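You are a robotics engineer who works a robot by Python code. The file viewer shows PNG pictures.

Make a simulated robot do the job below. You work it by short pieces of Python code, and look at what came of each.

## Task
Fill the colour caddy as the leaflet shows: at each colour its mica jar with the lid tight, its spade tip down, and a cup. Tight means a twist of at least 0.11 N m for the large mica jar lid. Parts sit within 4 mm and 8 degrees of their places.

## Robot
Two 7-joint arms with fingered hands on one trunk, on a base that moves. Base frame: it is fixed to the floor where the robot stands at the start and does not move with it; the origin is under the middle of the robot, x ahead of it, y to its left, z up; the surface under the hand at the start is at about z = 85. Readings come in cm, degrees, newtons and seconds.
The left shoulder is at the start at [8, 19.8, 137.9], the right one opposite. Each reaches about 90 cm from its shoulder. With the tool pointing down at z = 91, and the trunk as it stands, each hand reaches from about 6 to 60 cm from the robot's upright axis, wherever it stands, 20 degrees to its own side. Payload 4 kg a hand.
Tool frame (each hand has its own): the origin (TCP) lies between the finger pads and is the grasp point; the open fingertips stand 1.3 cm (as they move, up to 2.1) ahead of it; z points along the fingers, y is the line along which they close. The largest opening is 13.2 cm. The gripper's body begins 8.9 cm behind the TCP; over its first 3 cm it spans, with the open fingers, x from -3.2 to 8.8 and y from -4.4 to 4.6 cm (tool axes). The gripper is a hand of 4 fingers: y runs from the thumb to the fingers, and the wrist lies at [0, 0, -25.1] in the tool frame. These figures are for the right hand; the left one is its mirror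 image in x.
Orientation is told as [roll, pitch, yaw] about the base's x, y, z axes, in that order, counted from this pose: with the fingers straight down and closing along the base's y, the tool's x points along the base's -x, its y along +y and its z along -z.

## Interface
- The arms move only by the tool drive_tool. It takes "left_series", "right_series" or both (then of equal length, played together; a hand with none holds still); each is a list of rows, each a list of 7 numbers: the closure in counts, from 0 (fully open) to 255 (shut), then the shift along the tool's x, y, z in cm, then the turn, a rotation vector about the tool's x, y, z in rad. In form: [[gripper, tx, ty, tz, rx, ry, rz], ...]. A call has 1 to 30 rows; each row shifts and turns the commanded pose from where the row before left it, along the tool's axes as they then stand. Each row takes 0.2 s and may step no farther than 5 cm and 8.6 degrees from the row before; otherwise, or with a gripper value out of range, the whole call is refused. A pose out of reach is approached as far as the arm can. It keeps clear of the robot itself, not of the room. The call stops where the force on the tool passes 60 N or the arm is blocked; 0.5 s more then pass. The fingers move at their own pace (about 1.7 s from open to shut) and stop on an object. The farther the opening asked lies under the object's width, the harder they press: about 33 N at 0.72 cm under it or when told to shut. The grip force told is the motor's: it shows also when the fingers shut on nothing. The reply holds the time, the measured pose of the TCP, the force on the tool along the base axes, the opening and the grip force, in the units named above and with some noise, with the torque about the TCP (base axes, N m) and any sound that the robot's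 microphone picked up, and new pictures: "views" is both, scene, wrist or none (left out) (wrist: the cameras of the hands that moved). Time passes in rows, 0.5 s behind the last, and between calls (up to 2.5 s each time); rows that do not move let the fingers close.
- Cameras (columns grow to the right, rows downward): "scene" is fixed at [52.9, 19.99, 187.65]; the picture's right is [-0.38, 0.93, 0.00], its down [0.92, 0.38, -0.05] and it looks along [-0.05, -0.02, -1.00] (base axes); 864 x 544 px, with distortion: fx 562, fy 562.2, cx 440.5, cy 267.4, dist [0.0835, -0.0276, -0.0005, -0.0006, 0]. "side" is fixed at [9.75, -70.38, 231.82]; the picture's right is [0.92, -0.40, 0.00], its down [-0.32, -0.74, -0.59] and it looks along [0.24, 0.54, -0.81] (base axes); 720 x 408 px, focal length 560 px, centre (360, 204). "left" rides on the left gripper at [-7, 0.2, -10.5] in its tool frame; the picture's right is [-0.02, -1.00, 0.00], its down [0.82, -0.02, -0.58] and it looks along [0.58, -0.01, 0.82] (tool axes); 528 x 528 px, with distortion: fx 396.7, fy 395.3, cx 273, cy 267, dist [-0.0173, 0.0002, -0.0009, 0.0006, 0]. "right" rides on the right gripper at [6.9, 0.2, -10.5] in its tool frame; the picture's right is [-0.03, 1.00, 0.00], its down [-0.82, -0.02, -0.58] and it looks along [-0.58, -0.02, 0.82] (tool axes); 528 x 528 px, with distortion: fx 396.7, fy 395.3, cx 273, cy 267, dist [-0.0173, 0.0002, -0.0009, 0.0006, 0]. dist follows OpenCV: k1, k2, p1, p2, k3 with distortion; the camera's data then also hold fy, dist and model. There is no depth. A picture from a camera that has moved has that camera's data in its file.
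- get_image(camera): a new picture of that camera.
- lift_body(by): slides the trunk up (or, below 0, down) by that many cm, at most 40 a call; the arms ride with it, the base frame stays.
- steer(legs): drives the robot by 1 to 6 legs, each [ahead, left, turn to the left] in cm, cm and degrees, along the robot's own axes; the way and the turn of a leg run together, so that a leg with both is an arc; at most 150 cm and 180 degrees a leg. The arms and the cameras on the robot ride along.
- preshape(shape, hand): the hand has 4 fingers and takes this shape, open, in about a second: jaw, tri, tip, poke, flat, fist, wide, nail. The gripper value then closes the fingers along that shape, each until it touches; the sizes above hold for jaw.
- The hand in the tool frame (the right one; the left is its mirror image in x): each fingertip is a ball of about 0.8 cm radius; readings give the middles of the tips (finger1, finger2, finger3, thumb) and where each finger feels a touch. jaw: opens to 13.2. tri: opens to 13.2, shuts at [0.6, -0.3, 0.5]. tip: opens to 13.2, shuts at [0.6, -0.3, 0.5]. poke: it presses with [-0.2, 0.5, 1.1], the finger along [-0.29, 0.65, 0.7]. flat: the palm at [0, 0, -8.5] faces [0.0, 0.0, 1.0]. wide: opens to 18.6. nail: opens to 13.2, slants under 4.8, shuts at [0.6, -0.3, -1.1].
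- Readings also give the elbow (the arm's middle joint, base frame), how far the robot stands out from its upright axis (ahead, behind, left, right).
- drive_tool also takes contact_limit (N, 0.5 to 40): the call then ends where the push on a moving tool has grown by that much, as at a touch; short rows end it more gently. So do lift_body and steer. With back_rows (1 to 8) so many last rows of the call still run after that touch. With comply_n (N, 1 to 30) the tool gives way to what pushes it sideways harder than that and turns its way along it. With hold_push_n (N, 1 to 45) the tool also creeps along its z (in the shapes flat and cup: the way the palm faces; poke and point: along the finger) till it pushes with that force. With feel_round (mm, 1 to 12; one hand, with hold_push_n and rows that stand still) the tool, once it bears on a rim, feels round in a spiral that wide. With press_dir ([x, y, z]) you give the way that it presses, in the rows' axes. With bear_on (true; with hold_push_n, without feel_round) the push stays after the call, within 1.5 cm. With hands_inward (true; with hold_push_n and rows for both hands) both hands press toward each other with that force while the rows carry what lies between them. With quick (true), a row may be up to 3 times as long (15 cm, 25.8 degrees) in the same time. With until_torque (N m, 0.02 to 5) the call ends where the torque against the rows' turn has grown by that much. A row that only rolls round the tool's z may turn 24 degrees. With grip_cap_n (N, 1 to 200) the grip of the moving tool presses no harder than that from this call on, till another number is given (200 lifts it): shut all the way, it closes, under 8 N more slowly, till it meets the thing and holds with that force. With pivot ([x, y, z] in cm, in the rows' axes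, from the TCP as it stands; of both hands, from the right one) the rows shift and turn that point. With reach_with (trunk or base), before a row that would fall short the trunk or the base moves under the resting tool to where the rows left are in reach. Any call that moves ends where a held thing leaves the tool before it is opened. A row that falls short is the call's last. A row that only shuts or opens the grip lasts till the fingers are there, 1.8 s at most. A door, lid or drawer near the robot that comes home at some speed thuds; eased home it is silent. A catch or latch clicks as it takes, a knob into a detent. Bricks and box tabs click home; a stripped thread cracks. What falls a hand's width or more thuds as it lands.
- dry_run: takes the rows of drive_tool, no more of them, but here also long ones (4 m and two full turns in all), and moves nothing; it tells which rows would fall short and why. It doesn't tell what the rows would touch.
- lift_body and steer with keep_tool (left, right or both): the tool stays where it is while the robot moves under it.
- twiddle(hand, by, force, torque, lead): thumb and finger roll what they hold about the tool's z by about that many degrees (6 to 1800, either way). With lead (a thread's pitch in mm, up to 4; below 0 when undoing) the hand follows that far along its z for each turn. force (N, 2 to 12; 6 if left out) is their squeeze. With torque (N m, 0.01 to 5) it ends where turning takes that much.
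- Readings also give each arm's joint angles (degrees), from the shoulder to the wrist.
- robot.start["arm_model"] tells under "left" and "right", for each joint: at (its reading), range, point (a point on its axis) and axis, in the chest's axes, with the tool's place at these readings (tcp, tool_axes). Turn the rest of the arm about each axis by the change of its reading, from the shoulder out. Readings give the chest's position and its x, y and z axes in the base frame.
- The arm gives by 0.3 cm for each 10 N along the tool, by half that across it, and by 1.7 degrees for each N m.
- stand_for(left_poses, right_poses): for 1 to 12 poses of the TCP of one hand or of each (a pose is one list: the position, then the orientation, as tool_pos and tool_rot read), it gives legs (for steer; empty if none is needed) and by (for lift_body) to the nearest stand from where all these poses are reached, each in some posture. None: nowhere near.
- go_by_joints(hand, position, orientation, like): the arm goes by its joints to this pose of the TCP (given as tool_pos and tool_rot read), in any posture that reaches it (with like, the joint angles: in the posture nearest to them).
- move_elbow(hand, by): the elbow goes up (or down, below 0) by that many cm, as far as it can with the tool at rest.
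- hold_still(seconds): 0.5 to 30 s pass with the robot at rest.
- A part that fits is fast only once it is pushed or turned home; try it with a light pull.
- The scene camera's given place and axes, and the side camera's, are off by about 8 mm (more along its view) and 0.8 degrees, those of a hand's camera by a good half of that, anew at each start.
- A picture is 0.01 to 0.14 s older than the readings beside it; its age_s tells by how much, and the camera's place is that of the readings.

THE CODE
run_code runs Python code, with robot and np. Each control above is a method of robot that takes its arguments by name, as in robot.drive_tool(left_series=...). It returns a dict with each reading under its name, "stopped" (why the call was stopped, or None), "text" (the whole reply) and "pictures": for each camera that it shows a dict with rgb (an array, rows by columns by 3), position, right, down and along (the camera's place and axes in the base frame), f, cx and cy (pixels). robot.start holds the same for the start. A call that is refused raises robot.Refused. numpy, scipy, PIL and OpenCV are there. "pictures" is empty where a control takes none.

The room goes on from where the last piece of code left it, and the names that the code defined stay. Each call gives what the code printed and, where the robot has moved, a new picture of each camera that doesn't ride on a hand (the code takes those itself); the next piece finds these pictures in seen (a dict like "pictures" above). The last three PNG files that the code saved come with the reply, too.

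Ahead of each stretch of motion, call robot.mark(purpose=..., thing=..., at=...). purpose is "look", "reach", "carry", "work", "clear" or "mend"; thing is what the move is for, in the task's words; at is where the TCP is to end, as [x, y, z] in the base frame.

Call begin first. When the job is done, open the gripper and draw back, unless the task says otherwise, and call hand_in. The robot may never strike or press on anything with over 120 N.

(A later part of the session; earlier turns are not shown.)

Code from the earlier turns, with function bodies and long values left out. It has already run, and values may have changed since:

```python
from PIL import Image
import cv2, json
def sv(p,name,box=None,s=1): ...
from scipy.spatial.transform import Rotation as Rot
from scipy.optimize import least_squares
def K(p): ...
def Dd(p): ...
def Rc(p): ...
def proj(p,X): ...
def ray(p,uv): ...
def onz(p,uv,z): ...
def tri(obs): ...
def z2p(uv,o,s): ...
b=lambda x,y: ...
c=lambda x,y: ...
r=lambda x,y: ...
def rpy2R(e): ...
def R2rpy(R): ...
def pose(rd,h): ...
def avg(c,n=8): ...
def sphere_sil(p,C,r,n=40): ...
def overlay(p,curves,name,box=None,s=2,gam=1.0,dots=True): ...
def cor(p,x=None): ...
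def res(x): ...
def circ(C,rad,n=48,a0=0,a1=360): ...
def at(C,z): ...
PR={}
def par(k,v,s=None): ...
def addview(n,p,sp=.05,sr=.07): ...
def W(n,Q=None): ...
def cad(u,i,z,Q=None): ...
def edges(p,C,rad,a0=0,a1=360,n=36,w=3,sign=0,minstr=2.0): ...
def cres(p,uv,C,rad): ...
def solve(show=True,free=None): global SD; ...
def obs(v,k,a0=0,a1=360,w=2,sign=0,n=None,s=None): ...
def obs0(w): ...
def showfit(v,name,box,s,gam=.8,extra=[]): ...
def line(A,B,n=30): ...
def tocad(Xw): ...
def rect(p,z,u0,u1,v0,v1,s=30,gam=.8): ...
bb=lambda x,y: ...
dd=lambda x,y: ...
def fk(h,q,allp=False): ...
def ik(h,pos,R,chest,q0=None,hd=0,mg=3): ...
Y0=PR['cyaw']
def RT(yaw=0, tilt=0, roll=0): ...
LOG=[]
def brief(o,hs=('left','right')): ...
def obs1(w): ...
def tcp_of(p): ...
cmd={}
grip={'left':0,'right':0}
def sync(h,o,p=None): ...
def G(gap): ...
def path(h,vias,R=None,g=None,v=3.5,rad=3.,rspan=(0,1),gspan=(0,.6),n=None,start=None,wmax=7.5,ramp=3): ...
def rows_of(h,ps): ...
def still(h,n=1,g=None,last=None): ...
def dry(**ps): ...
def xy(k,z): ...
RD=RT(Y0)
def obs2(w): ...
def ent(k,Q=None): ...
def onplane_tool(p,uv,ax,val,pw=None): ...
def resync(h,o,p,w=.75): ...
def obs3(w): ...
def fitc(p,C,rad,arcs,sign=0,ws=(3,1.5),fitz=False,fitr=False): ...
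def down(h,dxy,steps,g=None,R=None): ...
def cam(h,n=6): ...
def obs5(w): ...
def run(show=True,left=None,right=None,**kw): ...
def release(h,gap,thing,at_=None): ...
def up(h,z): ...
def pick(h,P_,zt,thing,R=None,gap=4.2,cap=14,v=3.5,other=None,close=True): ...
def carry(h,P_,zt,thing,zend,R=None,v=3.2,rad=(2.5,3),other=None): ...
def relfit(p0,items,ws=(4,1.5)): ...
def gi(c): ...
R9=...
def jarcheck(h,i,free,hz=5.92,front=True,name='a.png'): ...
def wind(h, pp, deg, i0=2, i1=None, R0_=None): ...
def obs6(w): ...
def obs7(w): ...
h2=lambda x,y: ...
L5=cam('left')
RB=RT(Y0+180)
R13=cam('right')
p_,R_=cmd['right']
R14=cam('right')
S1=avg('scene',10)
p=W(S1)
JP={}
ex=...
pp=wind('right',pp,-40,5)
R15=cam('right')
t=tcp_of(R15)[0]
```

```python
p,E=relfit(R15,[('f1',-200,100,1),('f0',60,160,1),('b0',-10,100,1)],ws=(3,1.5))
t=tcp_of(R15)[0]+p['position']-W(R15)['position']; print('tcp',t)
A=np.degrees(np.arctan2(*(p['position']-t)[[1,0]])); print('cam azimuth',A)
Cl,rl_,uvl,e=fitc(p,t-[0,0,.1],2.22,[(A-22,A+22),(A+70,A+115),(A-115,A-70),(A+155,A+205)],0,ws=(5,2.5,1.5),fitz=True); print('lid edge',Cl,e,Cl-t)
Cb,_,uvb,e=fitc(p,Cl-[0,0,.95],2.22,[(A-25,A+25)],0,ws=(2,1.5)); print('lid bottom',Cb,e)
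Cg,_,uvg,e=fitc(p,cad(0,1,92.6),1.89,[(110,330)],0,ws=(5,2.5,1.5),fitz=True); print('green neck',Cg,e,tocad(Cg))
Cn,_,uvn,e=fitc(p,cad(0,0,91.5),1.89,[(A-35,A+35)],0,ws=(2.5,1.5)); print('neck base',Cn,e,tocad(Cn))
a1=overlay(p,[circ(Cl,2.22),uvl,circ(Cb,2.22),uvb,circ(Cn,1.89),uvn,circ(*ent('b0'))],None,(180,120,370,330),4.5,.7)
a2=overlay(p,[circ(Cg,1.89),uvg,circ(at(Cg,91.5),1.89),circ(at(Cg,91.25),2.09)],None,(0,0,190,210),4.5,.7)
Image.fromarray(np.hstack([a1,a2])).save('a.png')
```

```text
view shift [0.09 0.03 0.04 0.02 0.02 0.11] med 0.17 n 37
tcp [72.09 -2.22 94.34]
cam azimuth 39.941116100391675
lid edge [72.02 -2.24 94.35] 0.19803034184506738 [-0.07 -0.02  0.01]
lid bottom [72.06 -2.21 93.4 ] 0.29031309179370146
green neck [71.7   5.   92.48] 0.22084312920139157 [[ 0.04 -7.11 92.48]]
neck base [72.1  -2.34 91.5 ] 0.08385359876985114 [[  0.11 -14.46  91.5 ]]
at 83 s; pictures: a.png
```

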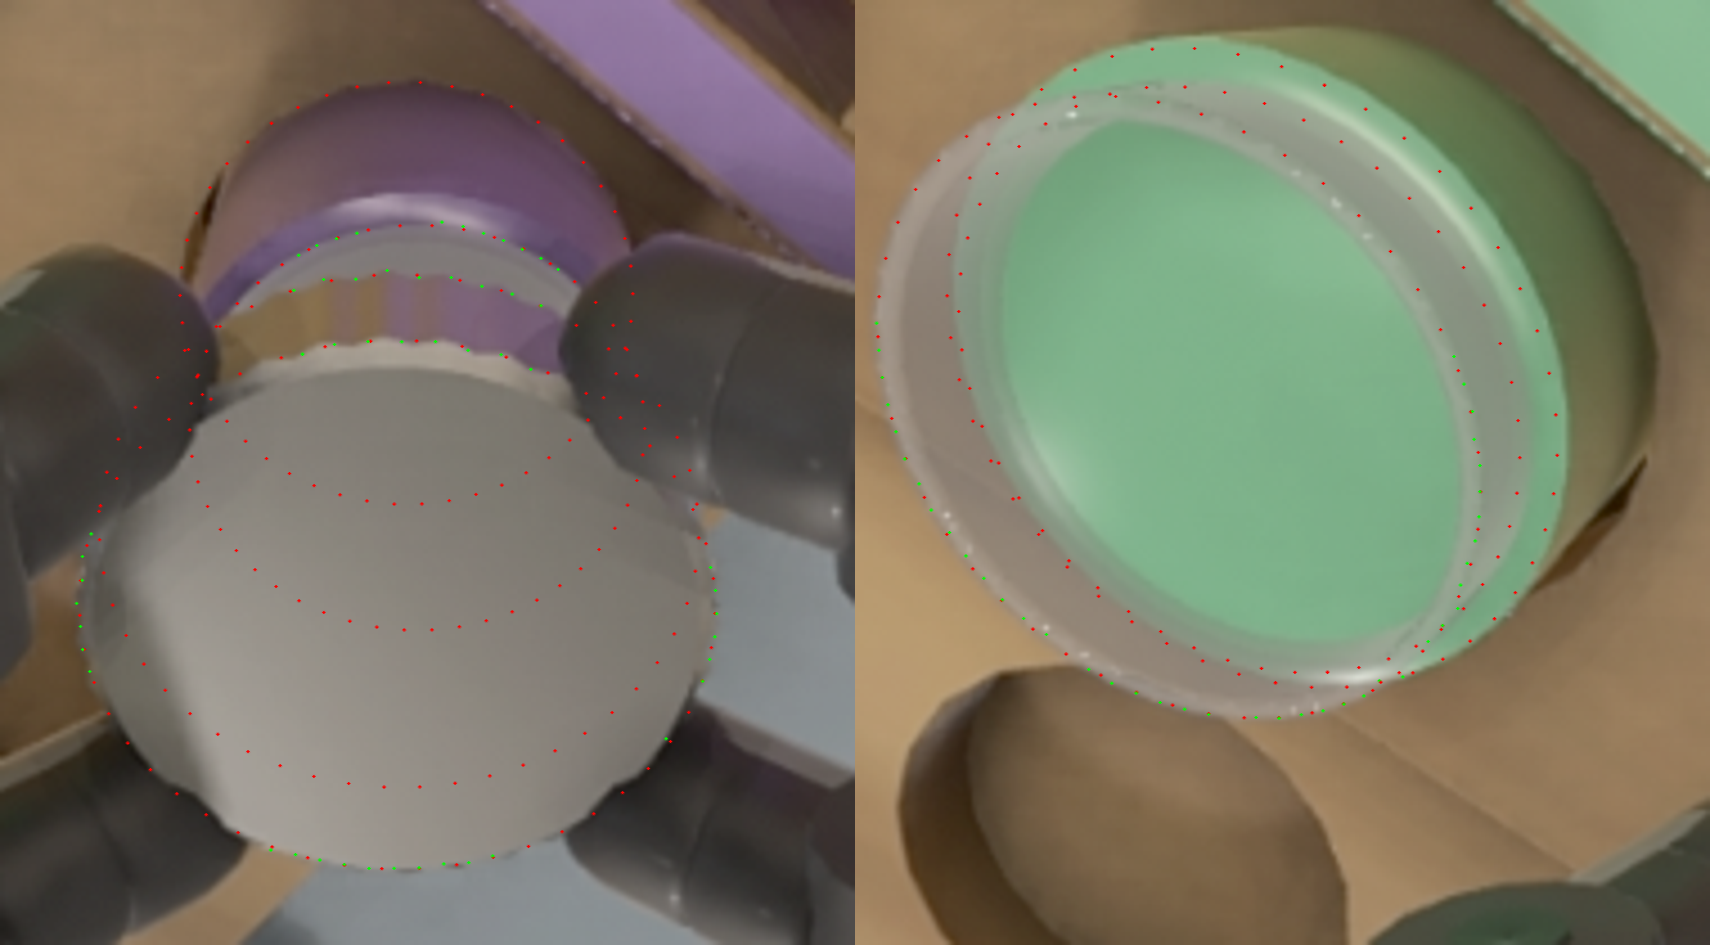

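```python
o=run(right=down('right',[.04,-.1],[.15,.25,.25,.2,.15,.15,.12,.12,.12,.12,.12,.1,.1,.1]),contact_limit=3)
R16=cam('right'); print(cmd['right'][0])
overlay(W(R16),[],'a.png',(150,100,400,340),4,.7)
```

```text
right rows 14 err [ 0.09 -0.04 -0.  ] [ 0.02 -0.05 -0.23]
t 84.6 stopped stopped in row 5 (right hand): the force on the tool changed by as much as was asked; the commanded pose now lies on the row's line, as far along as the tool got
right pos [72.15, -2.49, 93.68] rot [0.0, 0.0, -137.6] F [0.6, 0.2, 1.1] T [-0.04, 0.03, 0.01] gap 2.74 grip 12.0
   tips [[1.82, 1.75, 0.41], [-1.87, 1.78, 0.45], [-1.8, -1.99, 0.39], [1.92, -1.89, 0.43]] q [-4.7, 14.7, 56.4, 24.9, 140.4, 117.8, -167.2]
  > right_touch: [[1.5, 1.39, 0.31], [-1.47, 1.54, 0.33], [-1.48, -1.72, 0.43], [1.53, -1.64, 0.28]]
  > right joints allow a turn about the tool's z of: [350.0, -10.0]
  > stopped in row 5 (right hand): the force on the tool changed by as much as was asked; the commanded pose now lies on the row's line, as far along as the tool got
right cam tcp [72.1  -2.37 93.7 ] [   0.04    0.11 -137.67]
[72.03 -2.39 93.69]
at 85 s; pictures: scene, side, a.png
```

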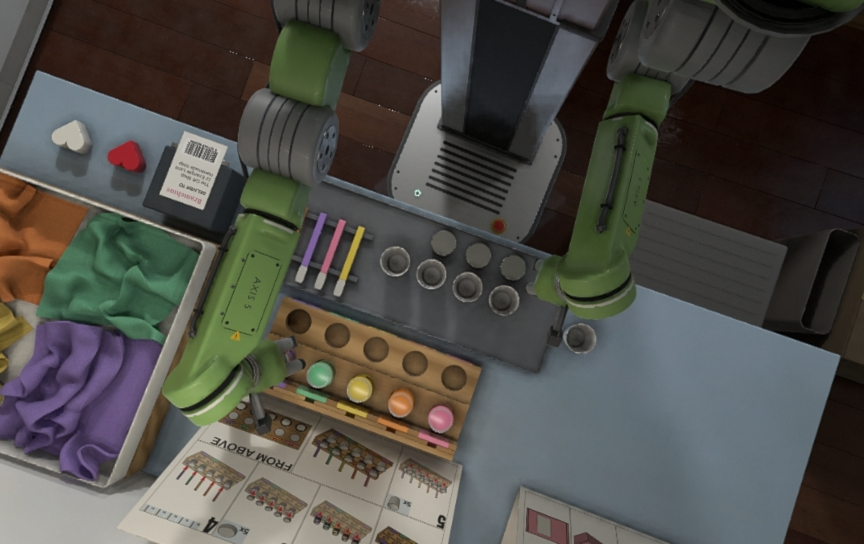

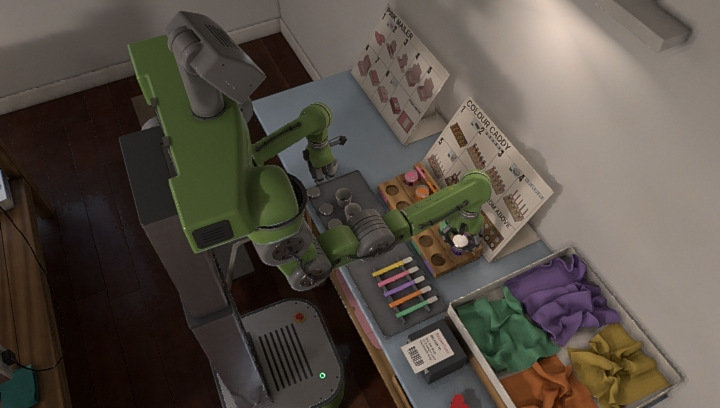

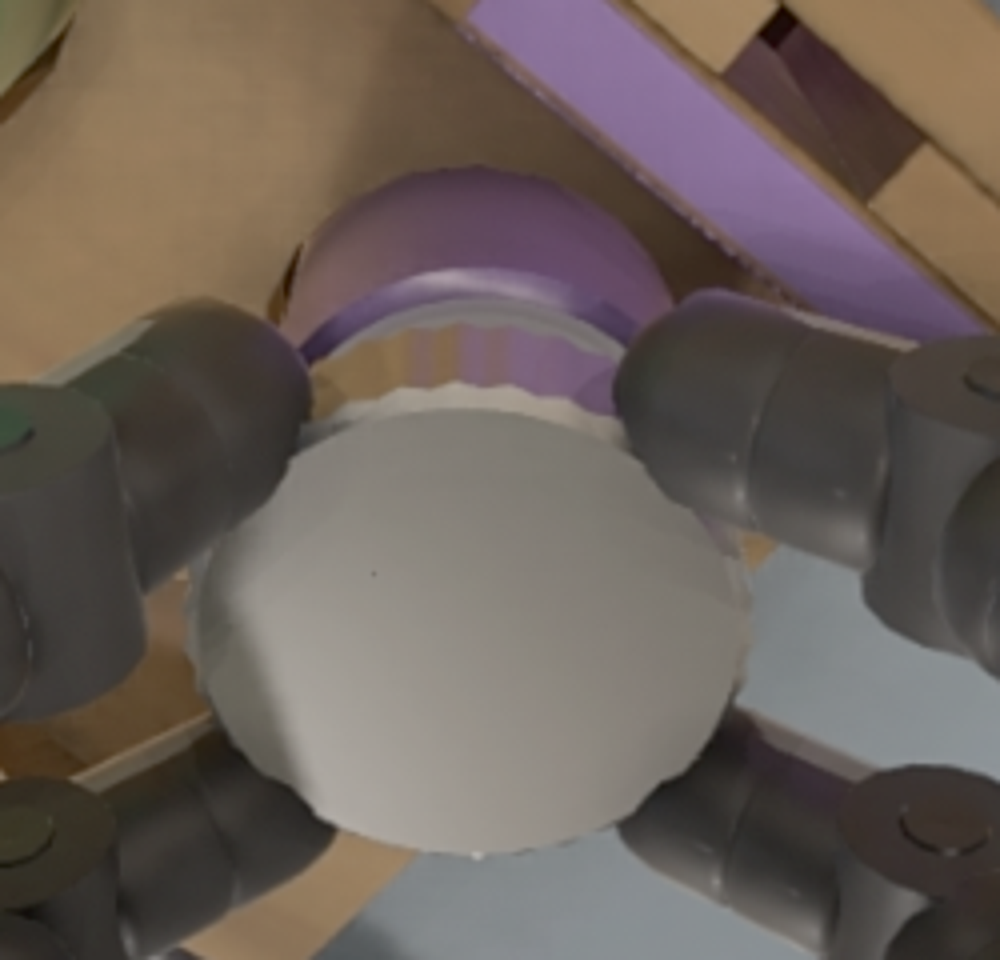

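```python
p,E=relfit(R16,[('f1',-200,100,1),('f0',60,160,1),('b0',-10,100,1),((Cg,1.89),110,330,0)],ws=(3,1.5))
t=tcp_of(R16)[0]+p['position']-W(R16)['position']; print('tcp',t)
for rr in(2.22,2.25):
    Cl,rl_,uvl,e=fitc(p,t-[0,0,.05],rr,[(A-22,A+22),(A+70,A+115),(A-115,A-70),(A+155,A+205)],0,ws=(3,1.5),fitz=True); print('lid edge',Cl,e,Cl-t)
    for hh in(.95,1.1):
        Cb,_,uvb,e=fitc(p,Cl-[0,0,hh],rr,[(A-25,A+25)],0,ws=(2,1.5)); print('  lid bottom',Cb,e)
Cn,_,uvn,e=fitc(p,cad(0,0,91.55),1.89,[(A-30,A+30)],0,ws=(2.,1.5)); print('neck base',Cn,e,tocad(Cn))
overlay(p,[circ(Cl,2.25),uvl,circ(Cb,2.25),uvb,circ(Cn,1.89),uvn,circ(*ent('b0'))],'a.png',(180,120,370,330),5,.7)
D1=avg('side',10); sv(D1,'b.png',(435,215,490,265),16)
```

```text
view shift [-0.01 -0.03  0.02  0.07  0.03  0.07] med 0.28 n 55
tcp [72.11 -2.36 93.66]
lid edge [71.93 -2.49 93.5 ] 0.24248572592893025 [-0.17 -0.13 -0.16]
Traceback (most recent call last):
  File "code18", line 14, in f
    def f(x): return np.r_[cres(p,uv,C+[x[0],x[1],x[2]*fitz],rad+x[3]*fitr),x*.3]
                           ~~~~^^^^^^^^^^^^^^^^^^^^^^^^^^^^^^^^^^^^^^^^^^^^
  File "code8", line 57, in cres
    Y=onz(p,np.r_[uv,uv+[.2,0],uv+[0,.2]],C[2]); d=np.linalg.norm(Y[:,:2]-C[:2],axis=1)-rad
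  File "code4", line 19, in onz
    d=ray(p,uv); t=(z-p['position'][2])/d[:,2]; return p['position']+d*t[:,None]
  File "code4", line 16, in ray
    n=cv2.undistortPoints(np.array(uv,float).reshape(-1,1,2),K(p),Dd(p)).reshape(-1,2)
      ~~~~~~~~~~~~~~~~~~~^^^^^^^^^^^^^^^^^^^^^^^^^^^^^^^^^^^^^^^^^^^^^^^
cv2.error: OpenCV(4.12.0) /io/opencv/modules/calib3d/src/undistort.dispatch.cpp:347: error: (-215:Assertion failed) CV_IS_MAT(_src) && CV_IS_MAT(_dst) && (_src->rows == 1 || _src->cols == 1) && (_dst->rows == 1 || _dst->cols == 1) && _src->cols + _src->rows - 1 == _dst->rows + _dst->cols - 1 && (CV_MAT_TYPE(_src->type) == CV_32FC2 || CV_MAT_TYPE(_src->type) == CV_64FC2) && (CV_MAT_TYPE(_dst->type) == CV_32FC2 || CV_MAT_TYPE(_dst->type) == CV_64FC2) in function 'cvUndistortPointsInternal'
at 85 s; pictures: none, as the robot has not moved
```

```python
def fitc(p,C,rad,arcs,sign=0,ws=(3,1.5),fitz=False,fitr=False):
    C=np.array(C,float); e=9; uv=np.zeros((0,2))
    for w in ws:
        uv=np.vstack([edges(p,C,rad,a0,a1,max(8,int((a1-a0)/5)),w,sign) for a0,a1 in arcs])
        if len(uv)<3: return C,rad,uv,9
        def f(x): return np.r_[cres(p,uv,C+[x[0],x[1],x[2]*fitz],rad+x[3]*fitr),x*.3]
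        s_=least_squares(f,np.zeros(4),loss='cauchy',f_scale=.4); C=C+[s_.x[0],s_.x[1],s_.x[2]*fitz]; rad+=s_.x[3]*fitr
    return C,rad,uv,float(np.median(np.abs(s_.fun[:-4])))
for rr in(2.22,2.25):
    Cl,rl_,uvl,e=fitc(p,t-[.1,.1,.15],rr,[(A-22,A+22),(A+70,A+115),(A-115,A-70),(A+155,A+205)],0,ws=(4,2,1.5),fitz=True); print('lid edge',Cl,e,Cl-t)
    for hh in(.95,1.1):
        Cb,_,uvb,e=fitc(p,Cl-[0,0,hh],rr,[(A-25,A+25)],0,ws=(3,1.5)); print('  lid bottom',Cb,e)
Cn,_,uvn,e=fitc(p,cad(0,0,91.55),1.89,[(A-30,A+30)],0,ws=(2.,1.5)); print('neck base',Cn,e,tocad(Cn))
overlay(p,[circ(Cl,2.25),uvl,circ(Cb,2.25),uvb,circ(Cn,1.89),uvn,circ(*ent('b0'))],'a.png',(180,120,370,330),5,.7)
D1=avg('side',10); sv(D1,'b.png',(435,215,490,265),16)
```

```text
lid edge [72.02 -2.36 93.67] 0.21446905733442845 [-0.09 -0.    0.01]
  lid bottom [72.04 -2.31 92.72] 0.26334512809838734
  lid bottom [71.99 -2.35 92.57] 0.31073329835755725
lid edge [71.94 -2.42 93.53] 0.22087099728760998 [-0.16 -0.06 -0.14]
  lid bottom [71.97 -2.37 92.58] 0.2600813959101214
  lid bottom [71.92 -2.41 92.43] 0.3072306651648105
neck base [71.94 -2.22 91.55] 0.6300854204937938 [[ -0.05 -14.34  91.55]]
at 85 s; pictures: a.png, b.png
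```

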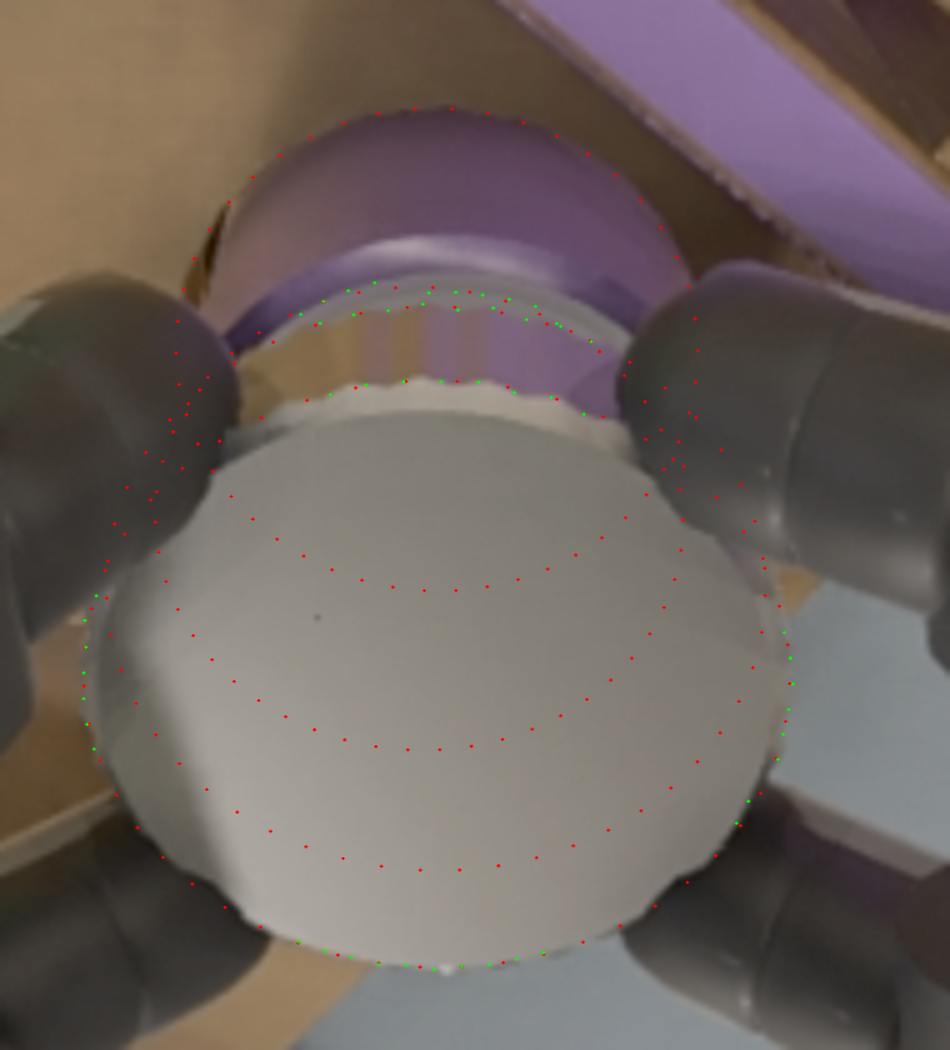

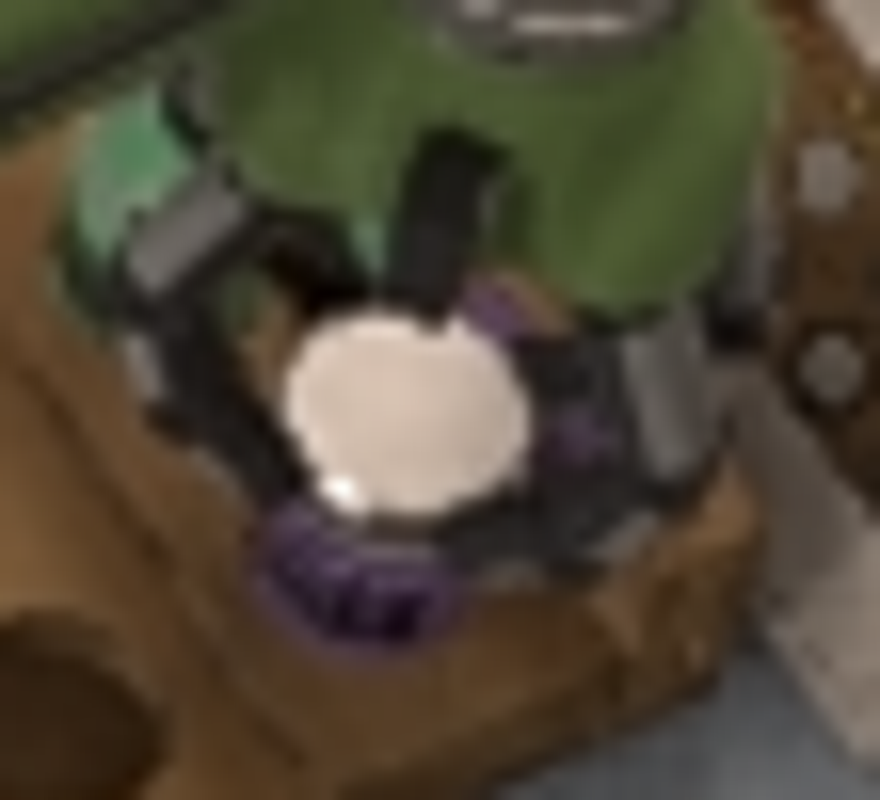

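```python
def twist(h,degs,push,tq=None,cap=None,pivot=None,tail=0,g=255,show=True,**kw):
    rows=[[g,0,0,0,0,0,float(np.radians(a))] for a in degs]+[[g,0,0,0,0,0,0]]*tail
    if push: kw['hold_push_n']=push
    if tq: kw['until_torque']=tq
    if cap: kw['grip_cap_n']=cap
    if pivot is not None: kw['pivot']=[float(x) for x in pivot]
    o=robot.drive_tool(**{h+'_series':rows},views='none',**kw); LOG.append(o); grip[h]=g
    t,R=pose(o,h); t2,R2=tcp_of(gi(h)); cmd[h]=((t+t2)/2,Rot.from_matrix([R,R2]).mean().as_matrix())
    if show: brief(o,[h]); print('   mean pose',cmd[h][0],R2rpy(cmd[h][1]))
    return o
robot.mark(purpose='work',thing='lid of the purple mica jar',at=list(cad(0,0,93.0)))
o=twist('right',[6,12,15,15,15,15,12],6,.14,18,[-.1,.03,0])
R17=cam('right'); D2=avg('side',10)
overlay(W(R17),[],'a.png',(120,60,420,340),3.5,.7); sv(D2,'b.png',(435,215,490,265),16)
```

```text
t 86.5 stopped None
right pos [72.09, -2.23, 92.93] rot [-0.2, 0.2, 132.0] F [-2.0, 1.8, 7.6] T [0.07, 0.04, 0.02] gap 2.74 grip 17.8
   tips [[1.82, 1.75, 0.41], [-1.87, 1.78, 0.45], [-1.79, -1.92, 0.41], [1.92, -1.89, 0.43]] q [-4.7, 17.2, 44.0, 38.3, 137.3, 123.0, -80.0]
  > right_touch: [[1.55, 1.42, 0.29], [-1.46, 1.47, 0.28], [-1.52, -1.64, 0.37], [1.49, -1.42, 0.34]]
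  > right joints allow a turn about the tool's z of: [260.0, -100.0]
   mean pose [72.03 -2.25 92.94] [ -0.22   0.25 132.07]
right cam tcp [71.97 -2.26 92.95] [ -0.25   0.3  132.14]
at 86 s; pictures: scene, side, a.png, b.png
```

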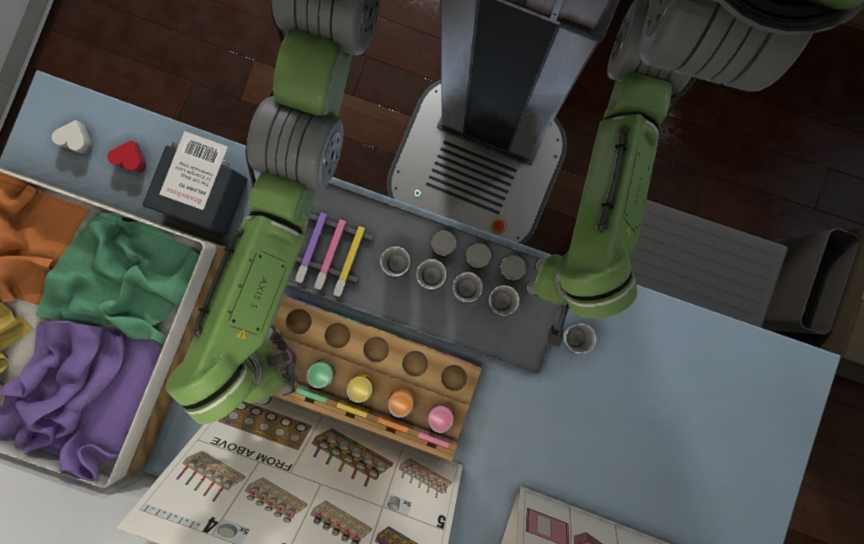

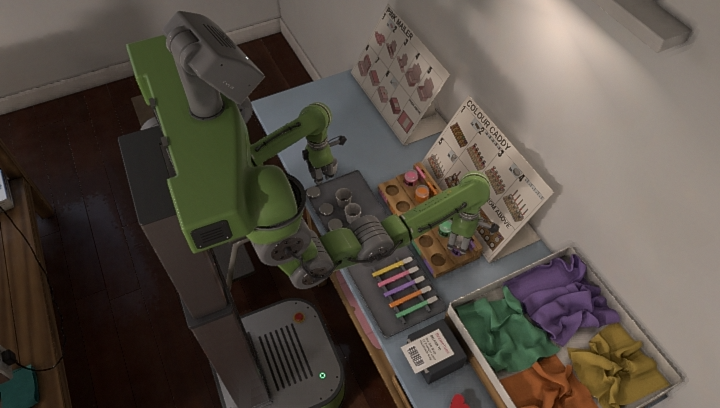

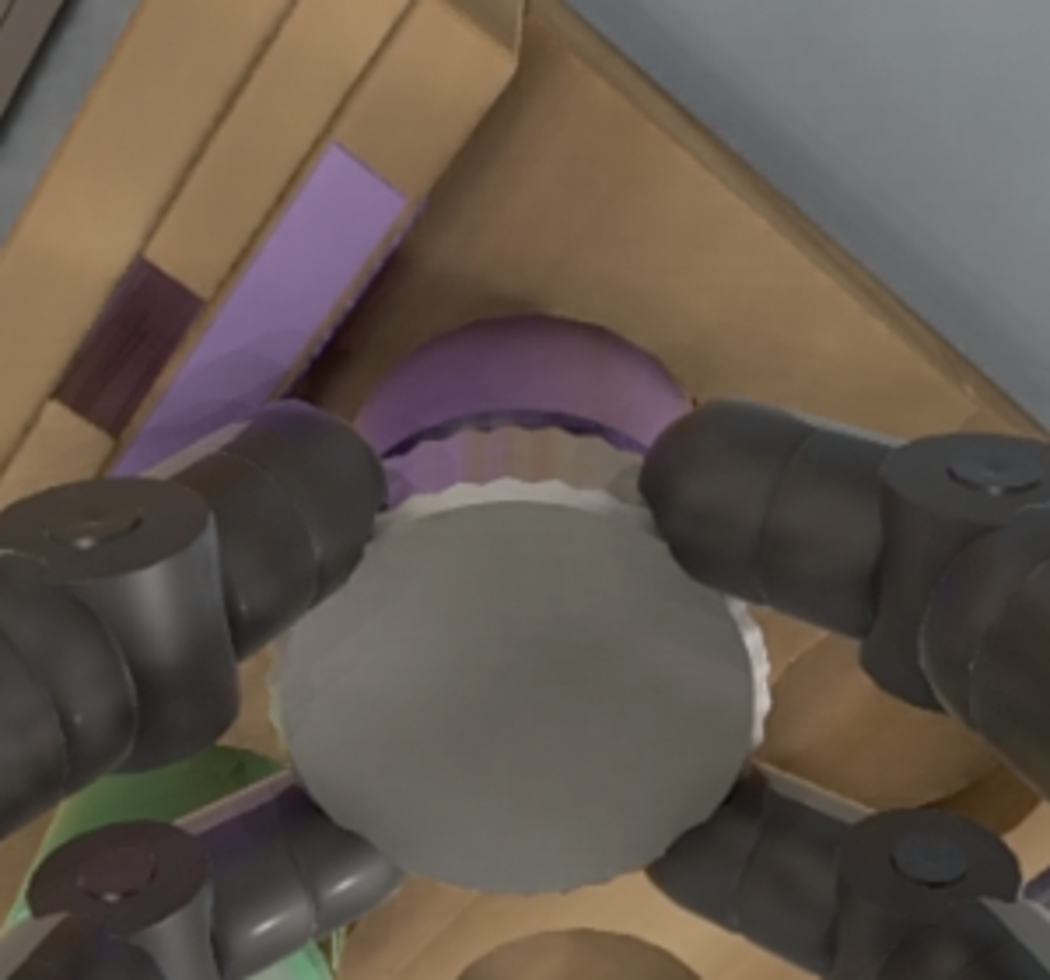

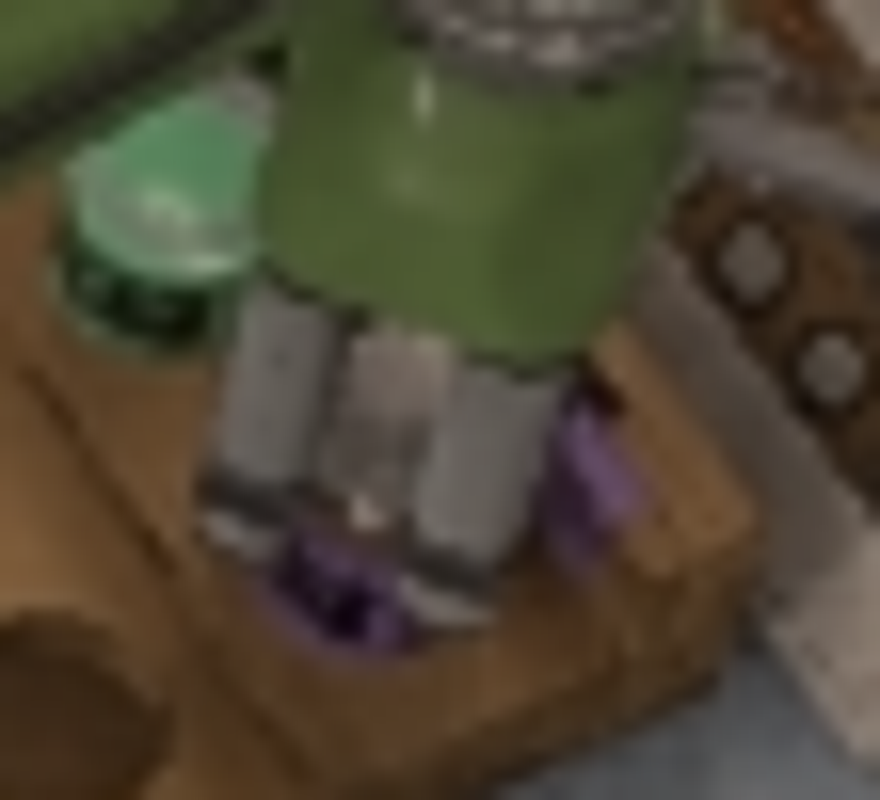

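```python
o=twist('right',[6]+[12]*20,12,.10,20,[-.1,.03,0])
R18=cam('right'); D3=avg('side',10)
overlay(W(R18),[],'a.png',(120,60,420,340),3.5,.7); sv(D3,'b.png',(435,215,490,265),16)
```

```text
t 91.2 stopped None
right pos [72.19, -2.26, 92.72] rot [0.5, 0.0, -113.6] F [-0.4, -1.7, 11.5] T [-0.02, 0.03, 0.03] gap 2.74 grip 19.6
   tips [[1.82, 1.75, 0.41], [-1.87, 1.78, 0.45], [-1.79, -1.92, 0.41], [1.83, -1.83, 0.33]] q [-4.9, 28.1, 13.9, 64.1, 130.0, 134.2, 158.7]
  > right_touch: [[1.52, 1.56, 0.4], [-1.54, 1.5, 0.28], [-1.46, -1.62, 0.38], [1.53, -1.45, 0.31]]
  > right joints allow a turn about the tool's z of: [10.0, -340.0]
   mean pose [72.15 -2.27 92.73] [   0.49   -0.05 -113.59]
right cam tcp [72.1  -2.27 92.74] [   0.49   -0.1  -113.57]
at 91 s; pictures: scene, side, a.png, b.png
```

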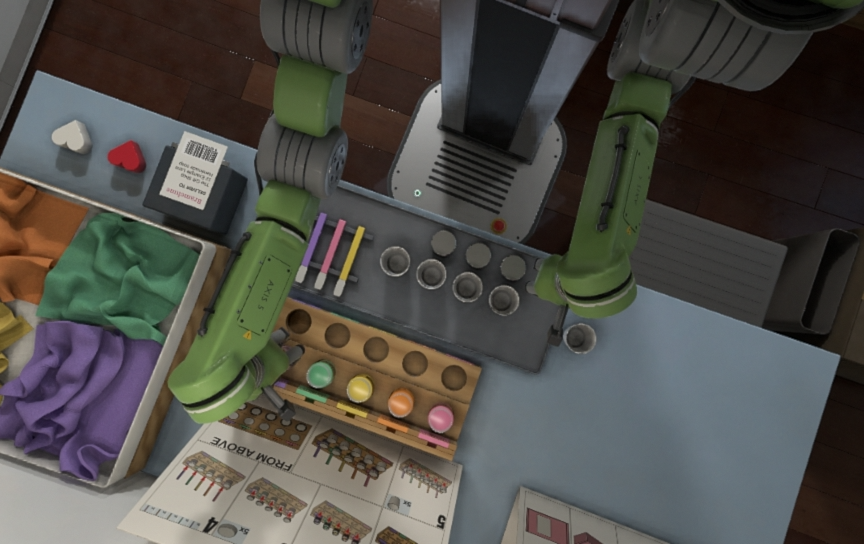

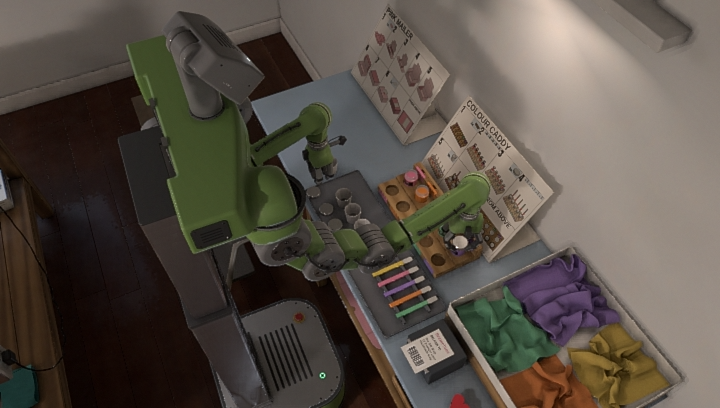

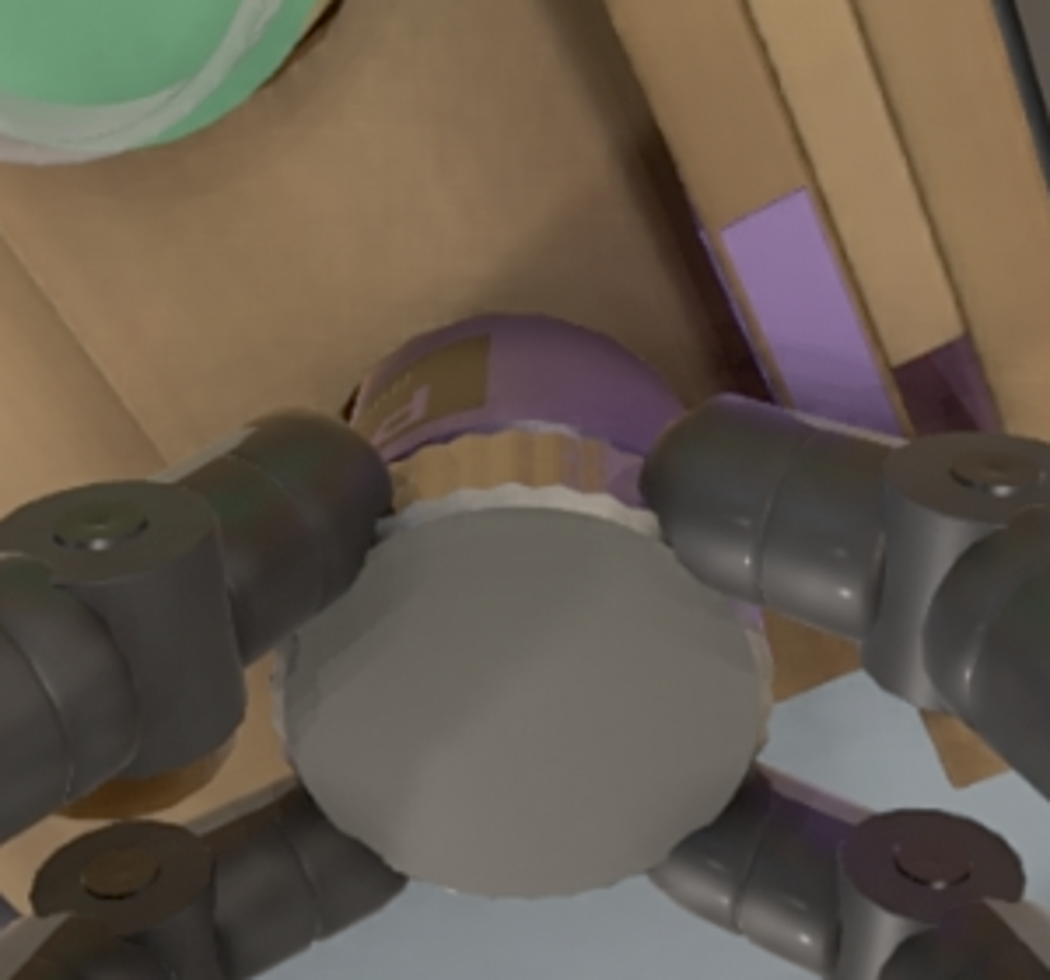

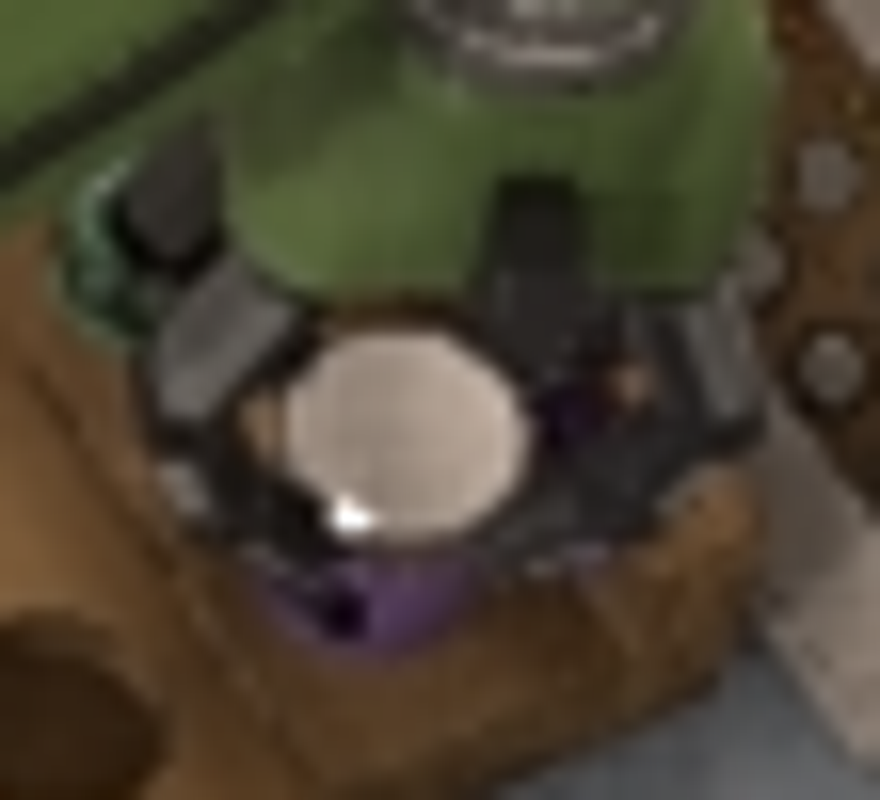

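```python
def unwrap(p,C,a0,a1,z0=88.4,z1=91.6,r=2.09,s=3,sz=50,gam=.6):
    aa,zz=np.meshgrid(np.arange(a0,a1,1/s),np.arange(z1,z0,-1/sz))
    Xw=np.c_[C[0]+r*np.cos(np.radians(aa.ravel())),C[1]+r*np.sin(np.radians(aa.ravel())),zz.ravel()]
    m=proj(p,Xw).reshape(*aa.shape,2).astype(np.float32)
    im=cv2.remap((255*(p['rgb']/255.)**gam).astype(np.uint8),m[...,0],m[...,1],cv2.INTER_CUBIC)
    az=np.degrees(np.arctan2(p['position'][1]-C[1],p['position'][0]-C[0])); im[np.cos(np.radians(aa-az))<.15]//=4
    for a in range(a0,a1,20): cv2.line(im,(int((a-a0)*s),0),(int((a-a0)*s),10),(255,0,0)); cv2.putText(im,str(a),(int((a-a0)*s)+2,22),0,.4,(255,0,0))
    return im
Image.fromarray(np.vstack([unwrap(W(q),cad(0,0,0),0,360) for q in(R9,D1,D2,D3,R18)])).save('a.png')
print(LOG[-1]['text'])
```

```text
t: 91.2
left_tool_pos: [43.53, 35.15, 95.19]
left_tool_rot: [0.1, 0.0, 2.5]
left_contact_force: [-0.4, 0.8, -1.1]
left_ft_torque: [-0.03, 0.0, 0.01]
left_finger_gap: 0.28
left_finger_force: 0.0
left_shape: jaw
left_fingertips: [[-1.76, 0.9, 0.47], [1.76, 0.92, 0.5], [1.83, -0.91, 0.54], [-1.83, -0.91, 0.52]]
left_joint angles: [5.7, -67.6, 85.5, 86.3, 47.6, -131.2, 134.5]
left_elbow: [13.0, 31.82, 116.27]
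right_tool_pos: [72.19, -2.26, 92.72]
right_tool_rot: [0.5, 0.0, -113.6]
right_contact_force: [-0.4, -1.7, 11.5]
right_ft_torque: [-0.02, 0.03, 0.03]
right_finger_gap: 2.74
right_finger_force: 19.6
right_shape: jaw
right_fingertips: [[1.82, 1.75, 0.41], [-1.87, 1.78, 0.45], [-1.79, -1.92, 0.41], [1.83, -1.83, 0.33]]
right_touch: [[1.52, 1.56, 0.4], [-1.54, 1.5, 0.28], [-1.46, -1.62, 0.38], [1.53, -1.45, 0.31]]
right_joint angles: [-4.9, 28.1, 13.9, 64.1, 130.0, 134.2, 158.7]
right_elbow: [42.01, -4.99, 112.94]
right joints allow a turn about the tool's z of: [10.0, -340.0]
trunk travel left (down, up): [-78.6, 5.4]
robot x, y, heading: [12.03, 12.74, 0.2]
stands out: [66.7, 27.5, 28.2, 27.5]
chest position: [11.93, 12.94, 137.67]
chest axes: [[1.0, 0.0013, -0.0001], [-0.0013, 1.0, -0.0003], [0.0001, 0.0003, 1.0]]
at 91 s; pictures: a.png
```

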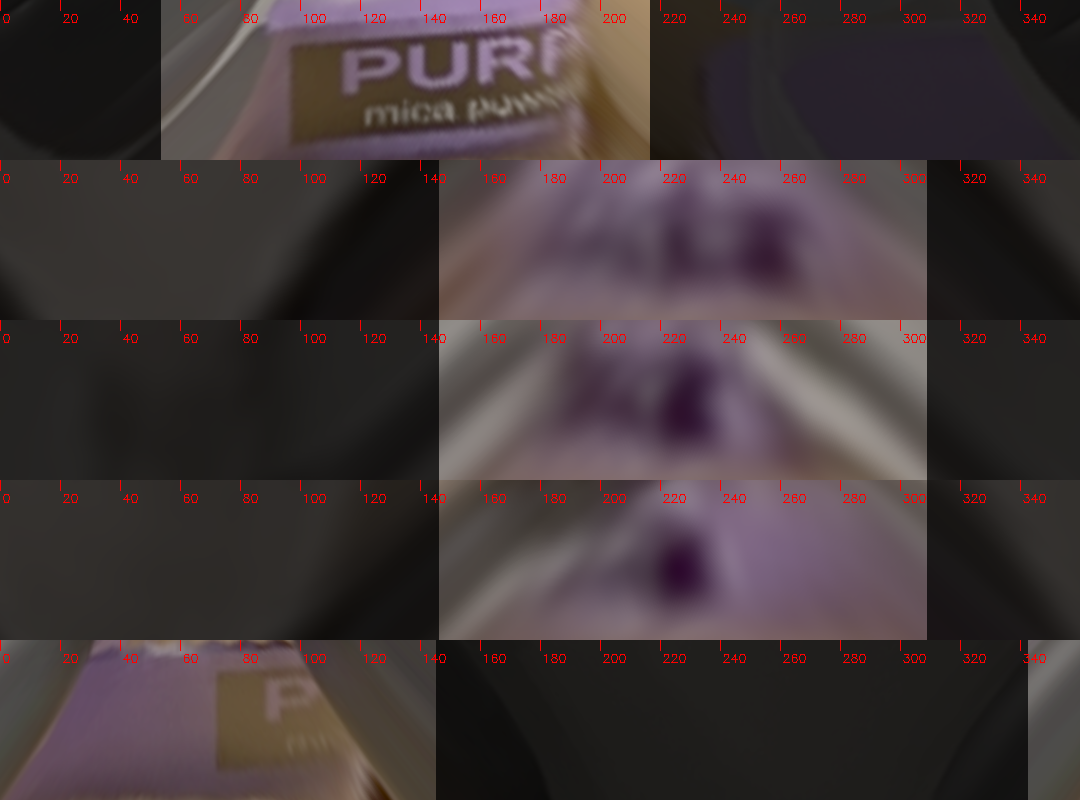

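```python
import re
def cmd_dry(h,o=None):
    o=LOG[-1] if o is None else o; ms=[]
    tp=np.array(o[h+'_fingertips']); txt=robot.dry_run(**{h+'_series':[[grip[h],0,0,0,0,0,0]]})['text']
    B=np.array(json.loads(re.search(h+r' fingertips[^:]*: (\[\[.*\]\])',txt).group(1)))
    R=cmd[h][1]; return (B-tp@R.T).mean(0)
print(cmd_dry('right'),cmd['right'][0])
print(tcp_of(gi('right'))[0])
```

```text
[71.97 -2.32 92.23] [72.15 -2.27 92.73]
[72.1  -2.27 92.74]
at 91 s; pictures: scene, side
```

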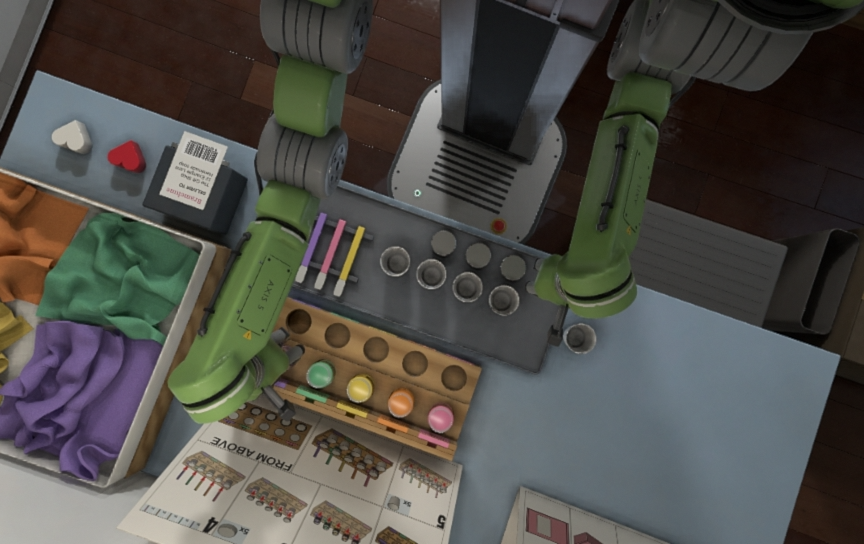

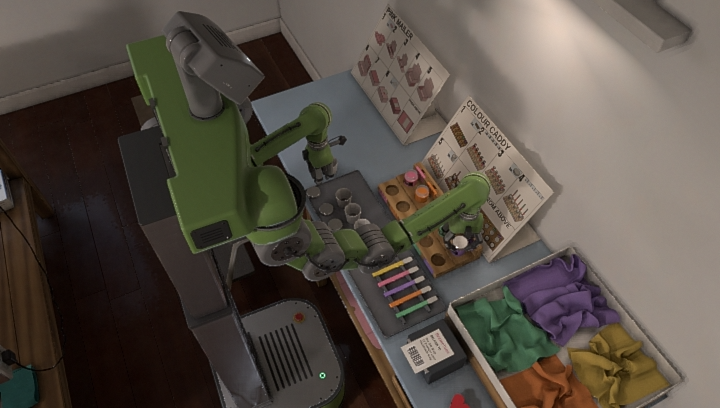

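```python
def rollrows(h,deg,g,p,R,step=23.):
    n=int(np.ceil(abs(deg)/step))+1; w=np.ones(n); w[0]=w[-1]=.5; f=np.cumsum(w)/w.sum()
    return [(g,p,R@Rot.from_euler('z',deg*x,degrees=True).as_matrix()) for x in f]
def regrip(h,P_,back,cap=22):
    p0,R=cmd[h]; P_=np.array(P_,float); g=G(3.9)
    pp=[(255,np.r_[p0[:2],P_[2]],R),(g,np.r_[p0[:2],P_[2]],R),(g,P_+[0,0,.6],R)]
    pp+=rollrows(h,-back,g,P_+[0,0,.6],R); R=pp[-1][2]
    pp+=[(g,P_,R),(g,P_,R),(255,P_,R)]
    return run(**{h:pp},grip_cap_n=cap)
cmd['right']=(np.array([71.97,-2.32,92.23]),RT(Y0+220-336))
o=regrip('right',[71.97,-2.31,92.78],296)
R19=cam('right'); overlay(W(R19),[],'b.png',(120,60,420,340),3,.7)
```

```text
right rows 20 err [-0.04  0.04  0.05] [-0.31  0.19  0.21]
t 97.7 stopped None
right pos [71.93, -2.27, 92.83] rot [0.3, -0.2, -177.2] F [-0.1, 0.6, -0.8] T [-0.05, -0.03, -0.02] gap 2.73 grip 22.0
   tips [[1.82, 1.75, 0.41], [-1.8, 1.73, 0.39], [-1.79, -1.92, 0.38], [1.96, -1.9, 0.37]] q [-5.0, 15.9, 48.5, 33.3, 138.3, 121.1, -129.2]
  > left_mean force: [0.05, -0.05, -0.06]
  > right_mean force: [0.03, 0.02, 0.04]
  > right_touch: [[1.47, 1.39, 0.49], [-1.45, 1.46, 0.44], [-1.44, -1.61, 0.41], [1.63, -1.63, 0.34]]
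  > right joints allow a turn about the tool's z of: [310.0, -50.0]
right cam tcp [71.99 -2.1  92.71] [   0.22   -0.21 -177.31]
at 98 s; pictures: scene, side, b.png
```

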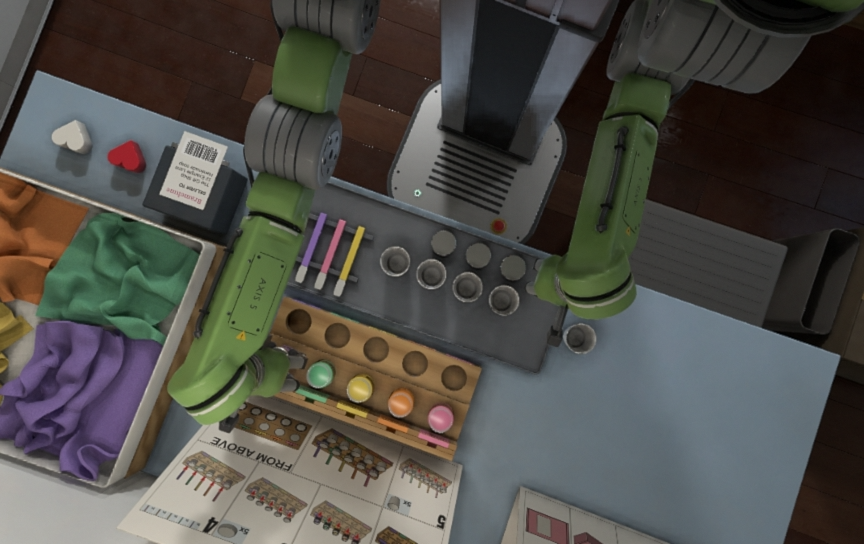

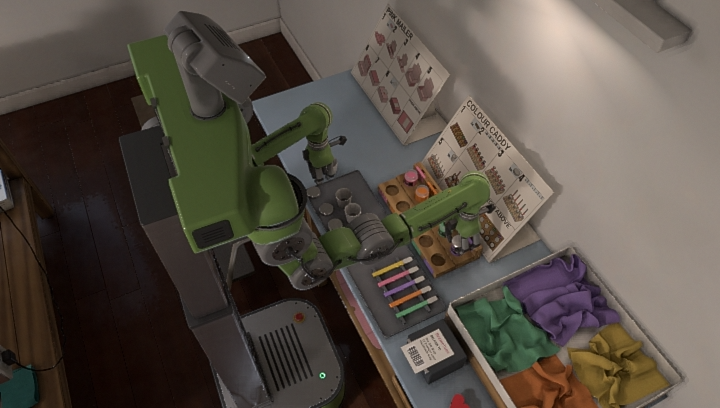

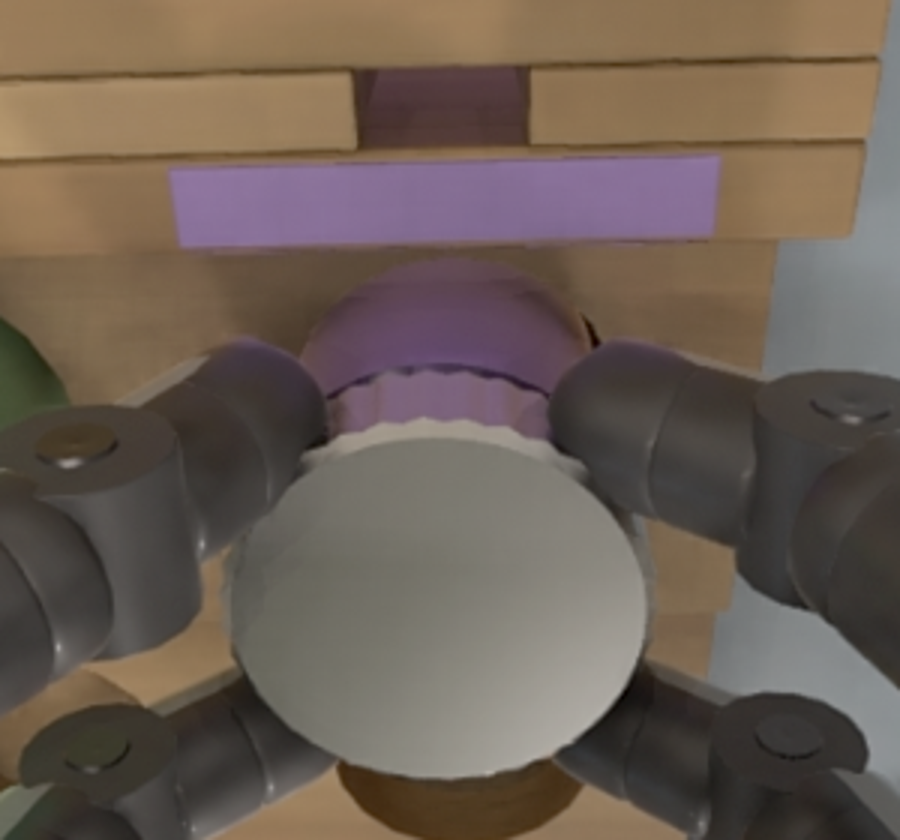

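```python
o=twist('right',[0,0,4]+[8]*27,20,.13,24,[-.05,0,0])
R20=cam('right'); D4=avg('side',10)
overlay(W(R20),[],'b.png',(120,60,420,340),3,.7)
Image.fromarray(np.vstack([unwrap(W(q),cad(0,0,0),0,360) for q in(D3,R18,D4,R20)])).save('a.png')
```

```text
t 106.8 stopped stopped in row 30 (right hand): the torque grew by the amount asked; the commanded pose is now the measured one
right pos [72.02, -2.15, 92.35] rot [0.5, -0.3, -31.4] F [-3.0, 0.9, 5.3] T [-0.03, -0.01, -0.01] gap 2.76 grip 24.4
   tips [[1.82, 1.75, 0.41], [-1.8, 1.77, 0.29], [-1.78, -1.95, 0.4], [2.04, -1.83, 0.29]] q [-4.9, 24.2, 22.0, 58.2, 132.7, 130.7, 79.0]
  > right_touch: [[1.49, 1.4, 0.4], [-1.64, 1.44, 0.35], [-1.6, -1.61, 0.37], [1.72, -1.47, 0.23]]
  > right joints allow a turn about the tool's z of: [90.0, -260.0]
  > stopped in row 30 (right hand): the torque grew by the amount asked; the commanded pose is now the measured one
   mean pose [71.98 -2.19 92.28] [  0.42  -0.35 -31.38]
right cam tcp [71.94 -2.23 92.21] [  0.35  -0.39 -31.37]
at 107 s; pictures: scene, side, b.png, a.png
```

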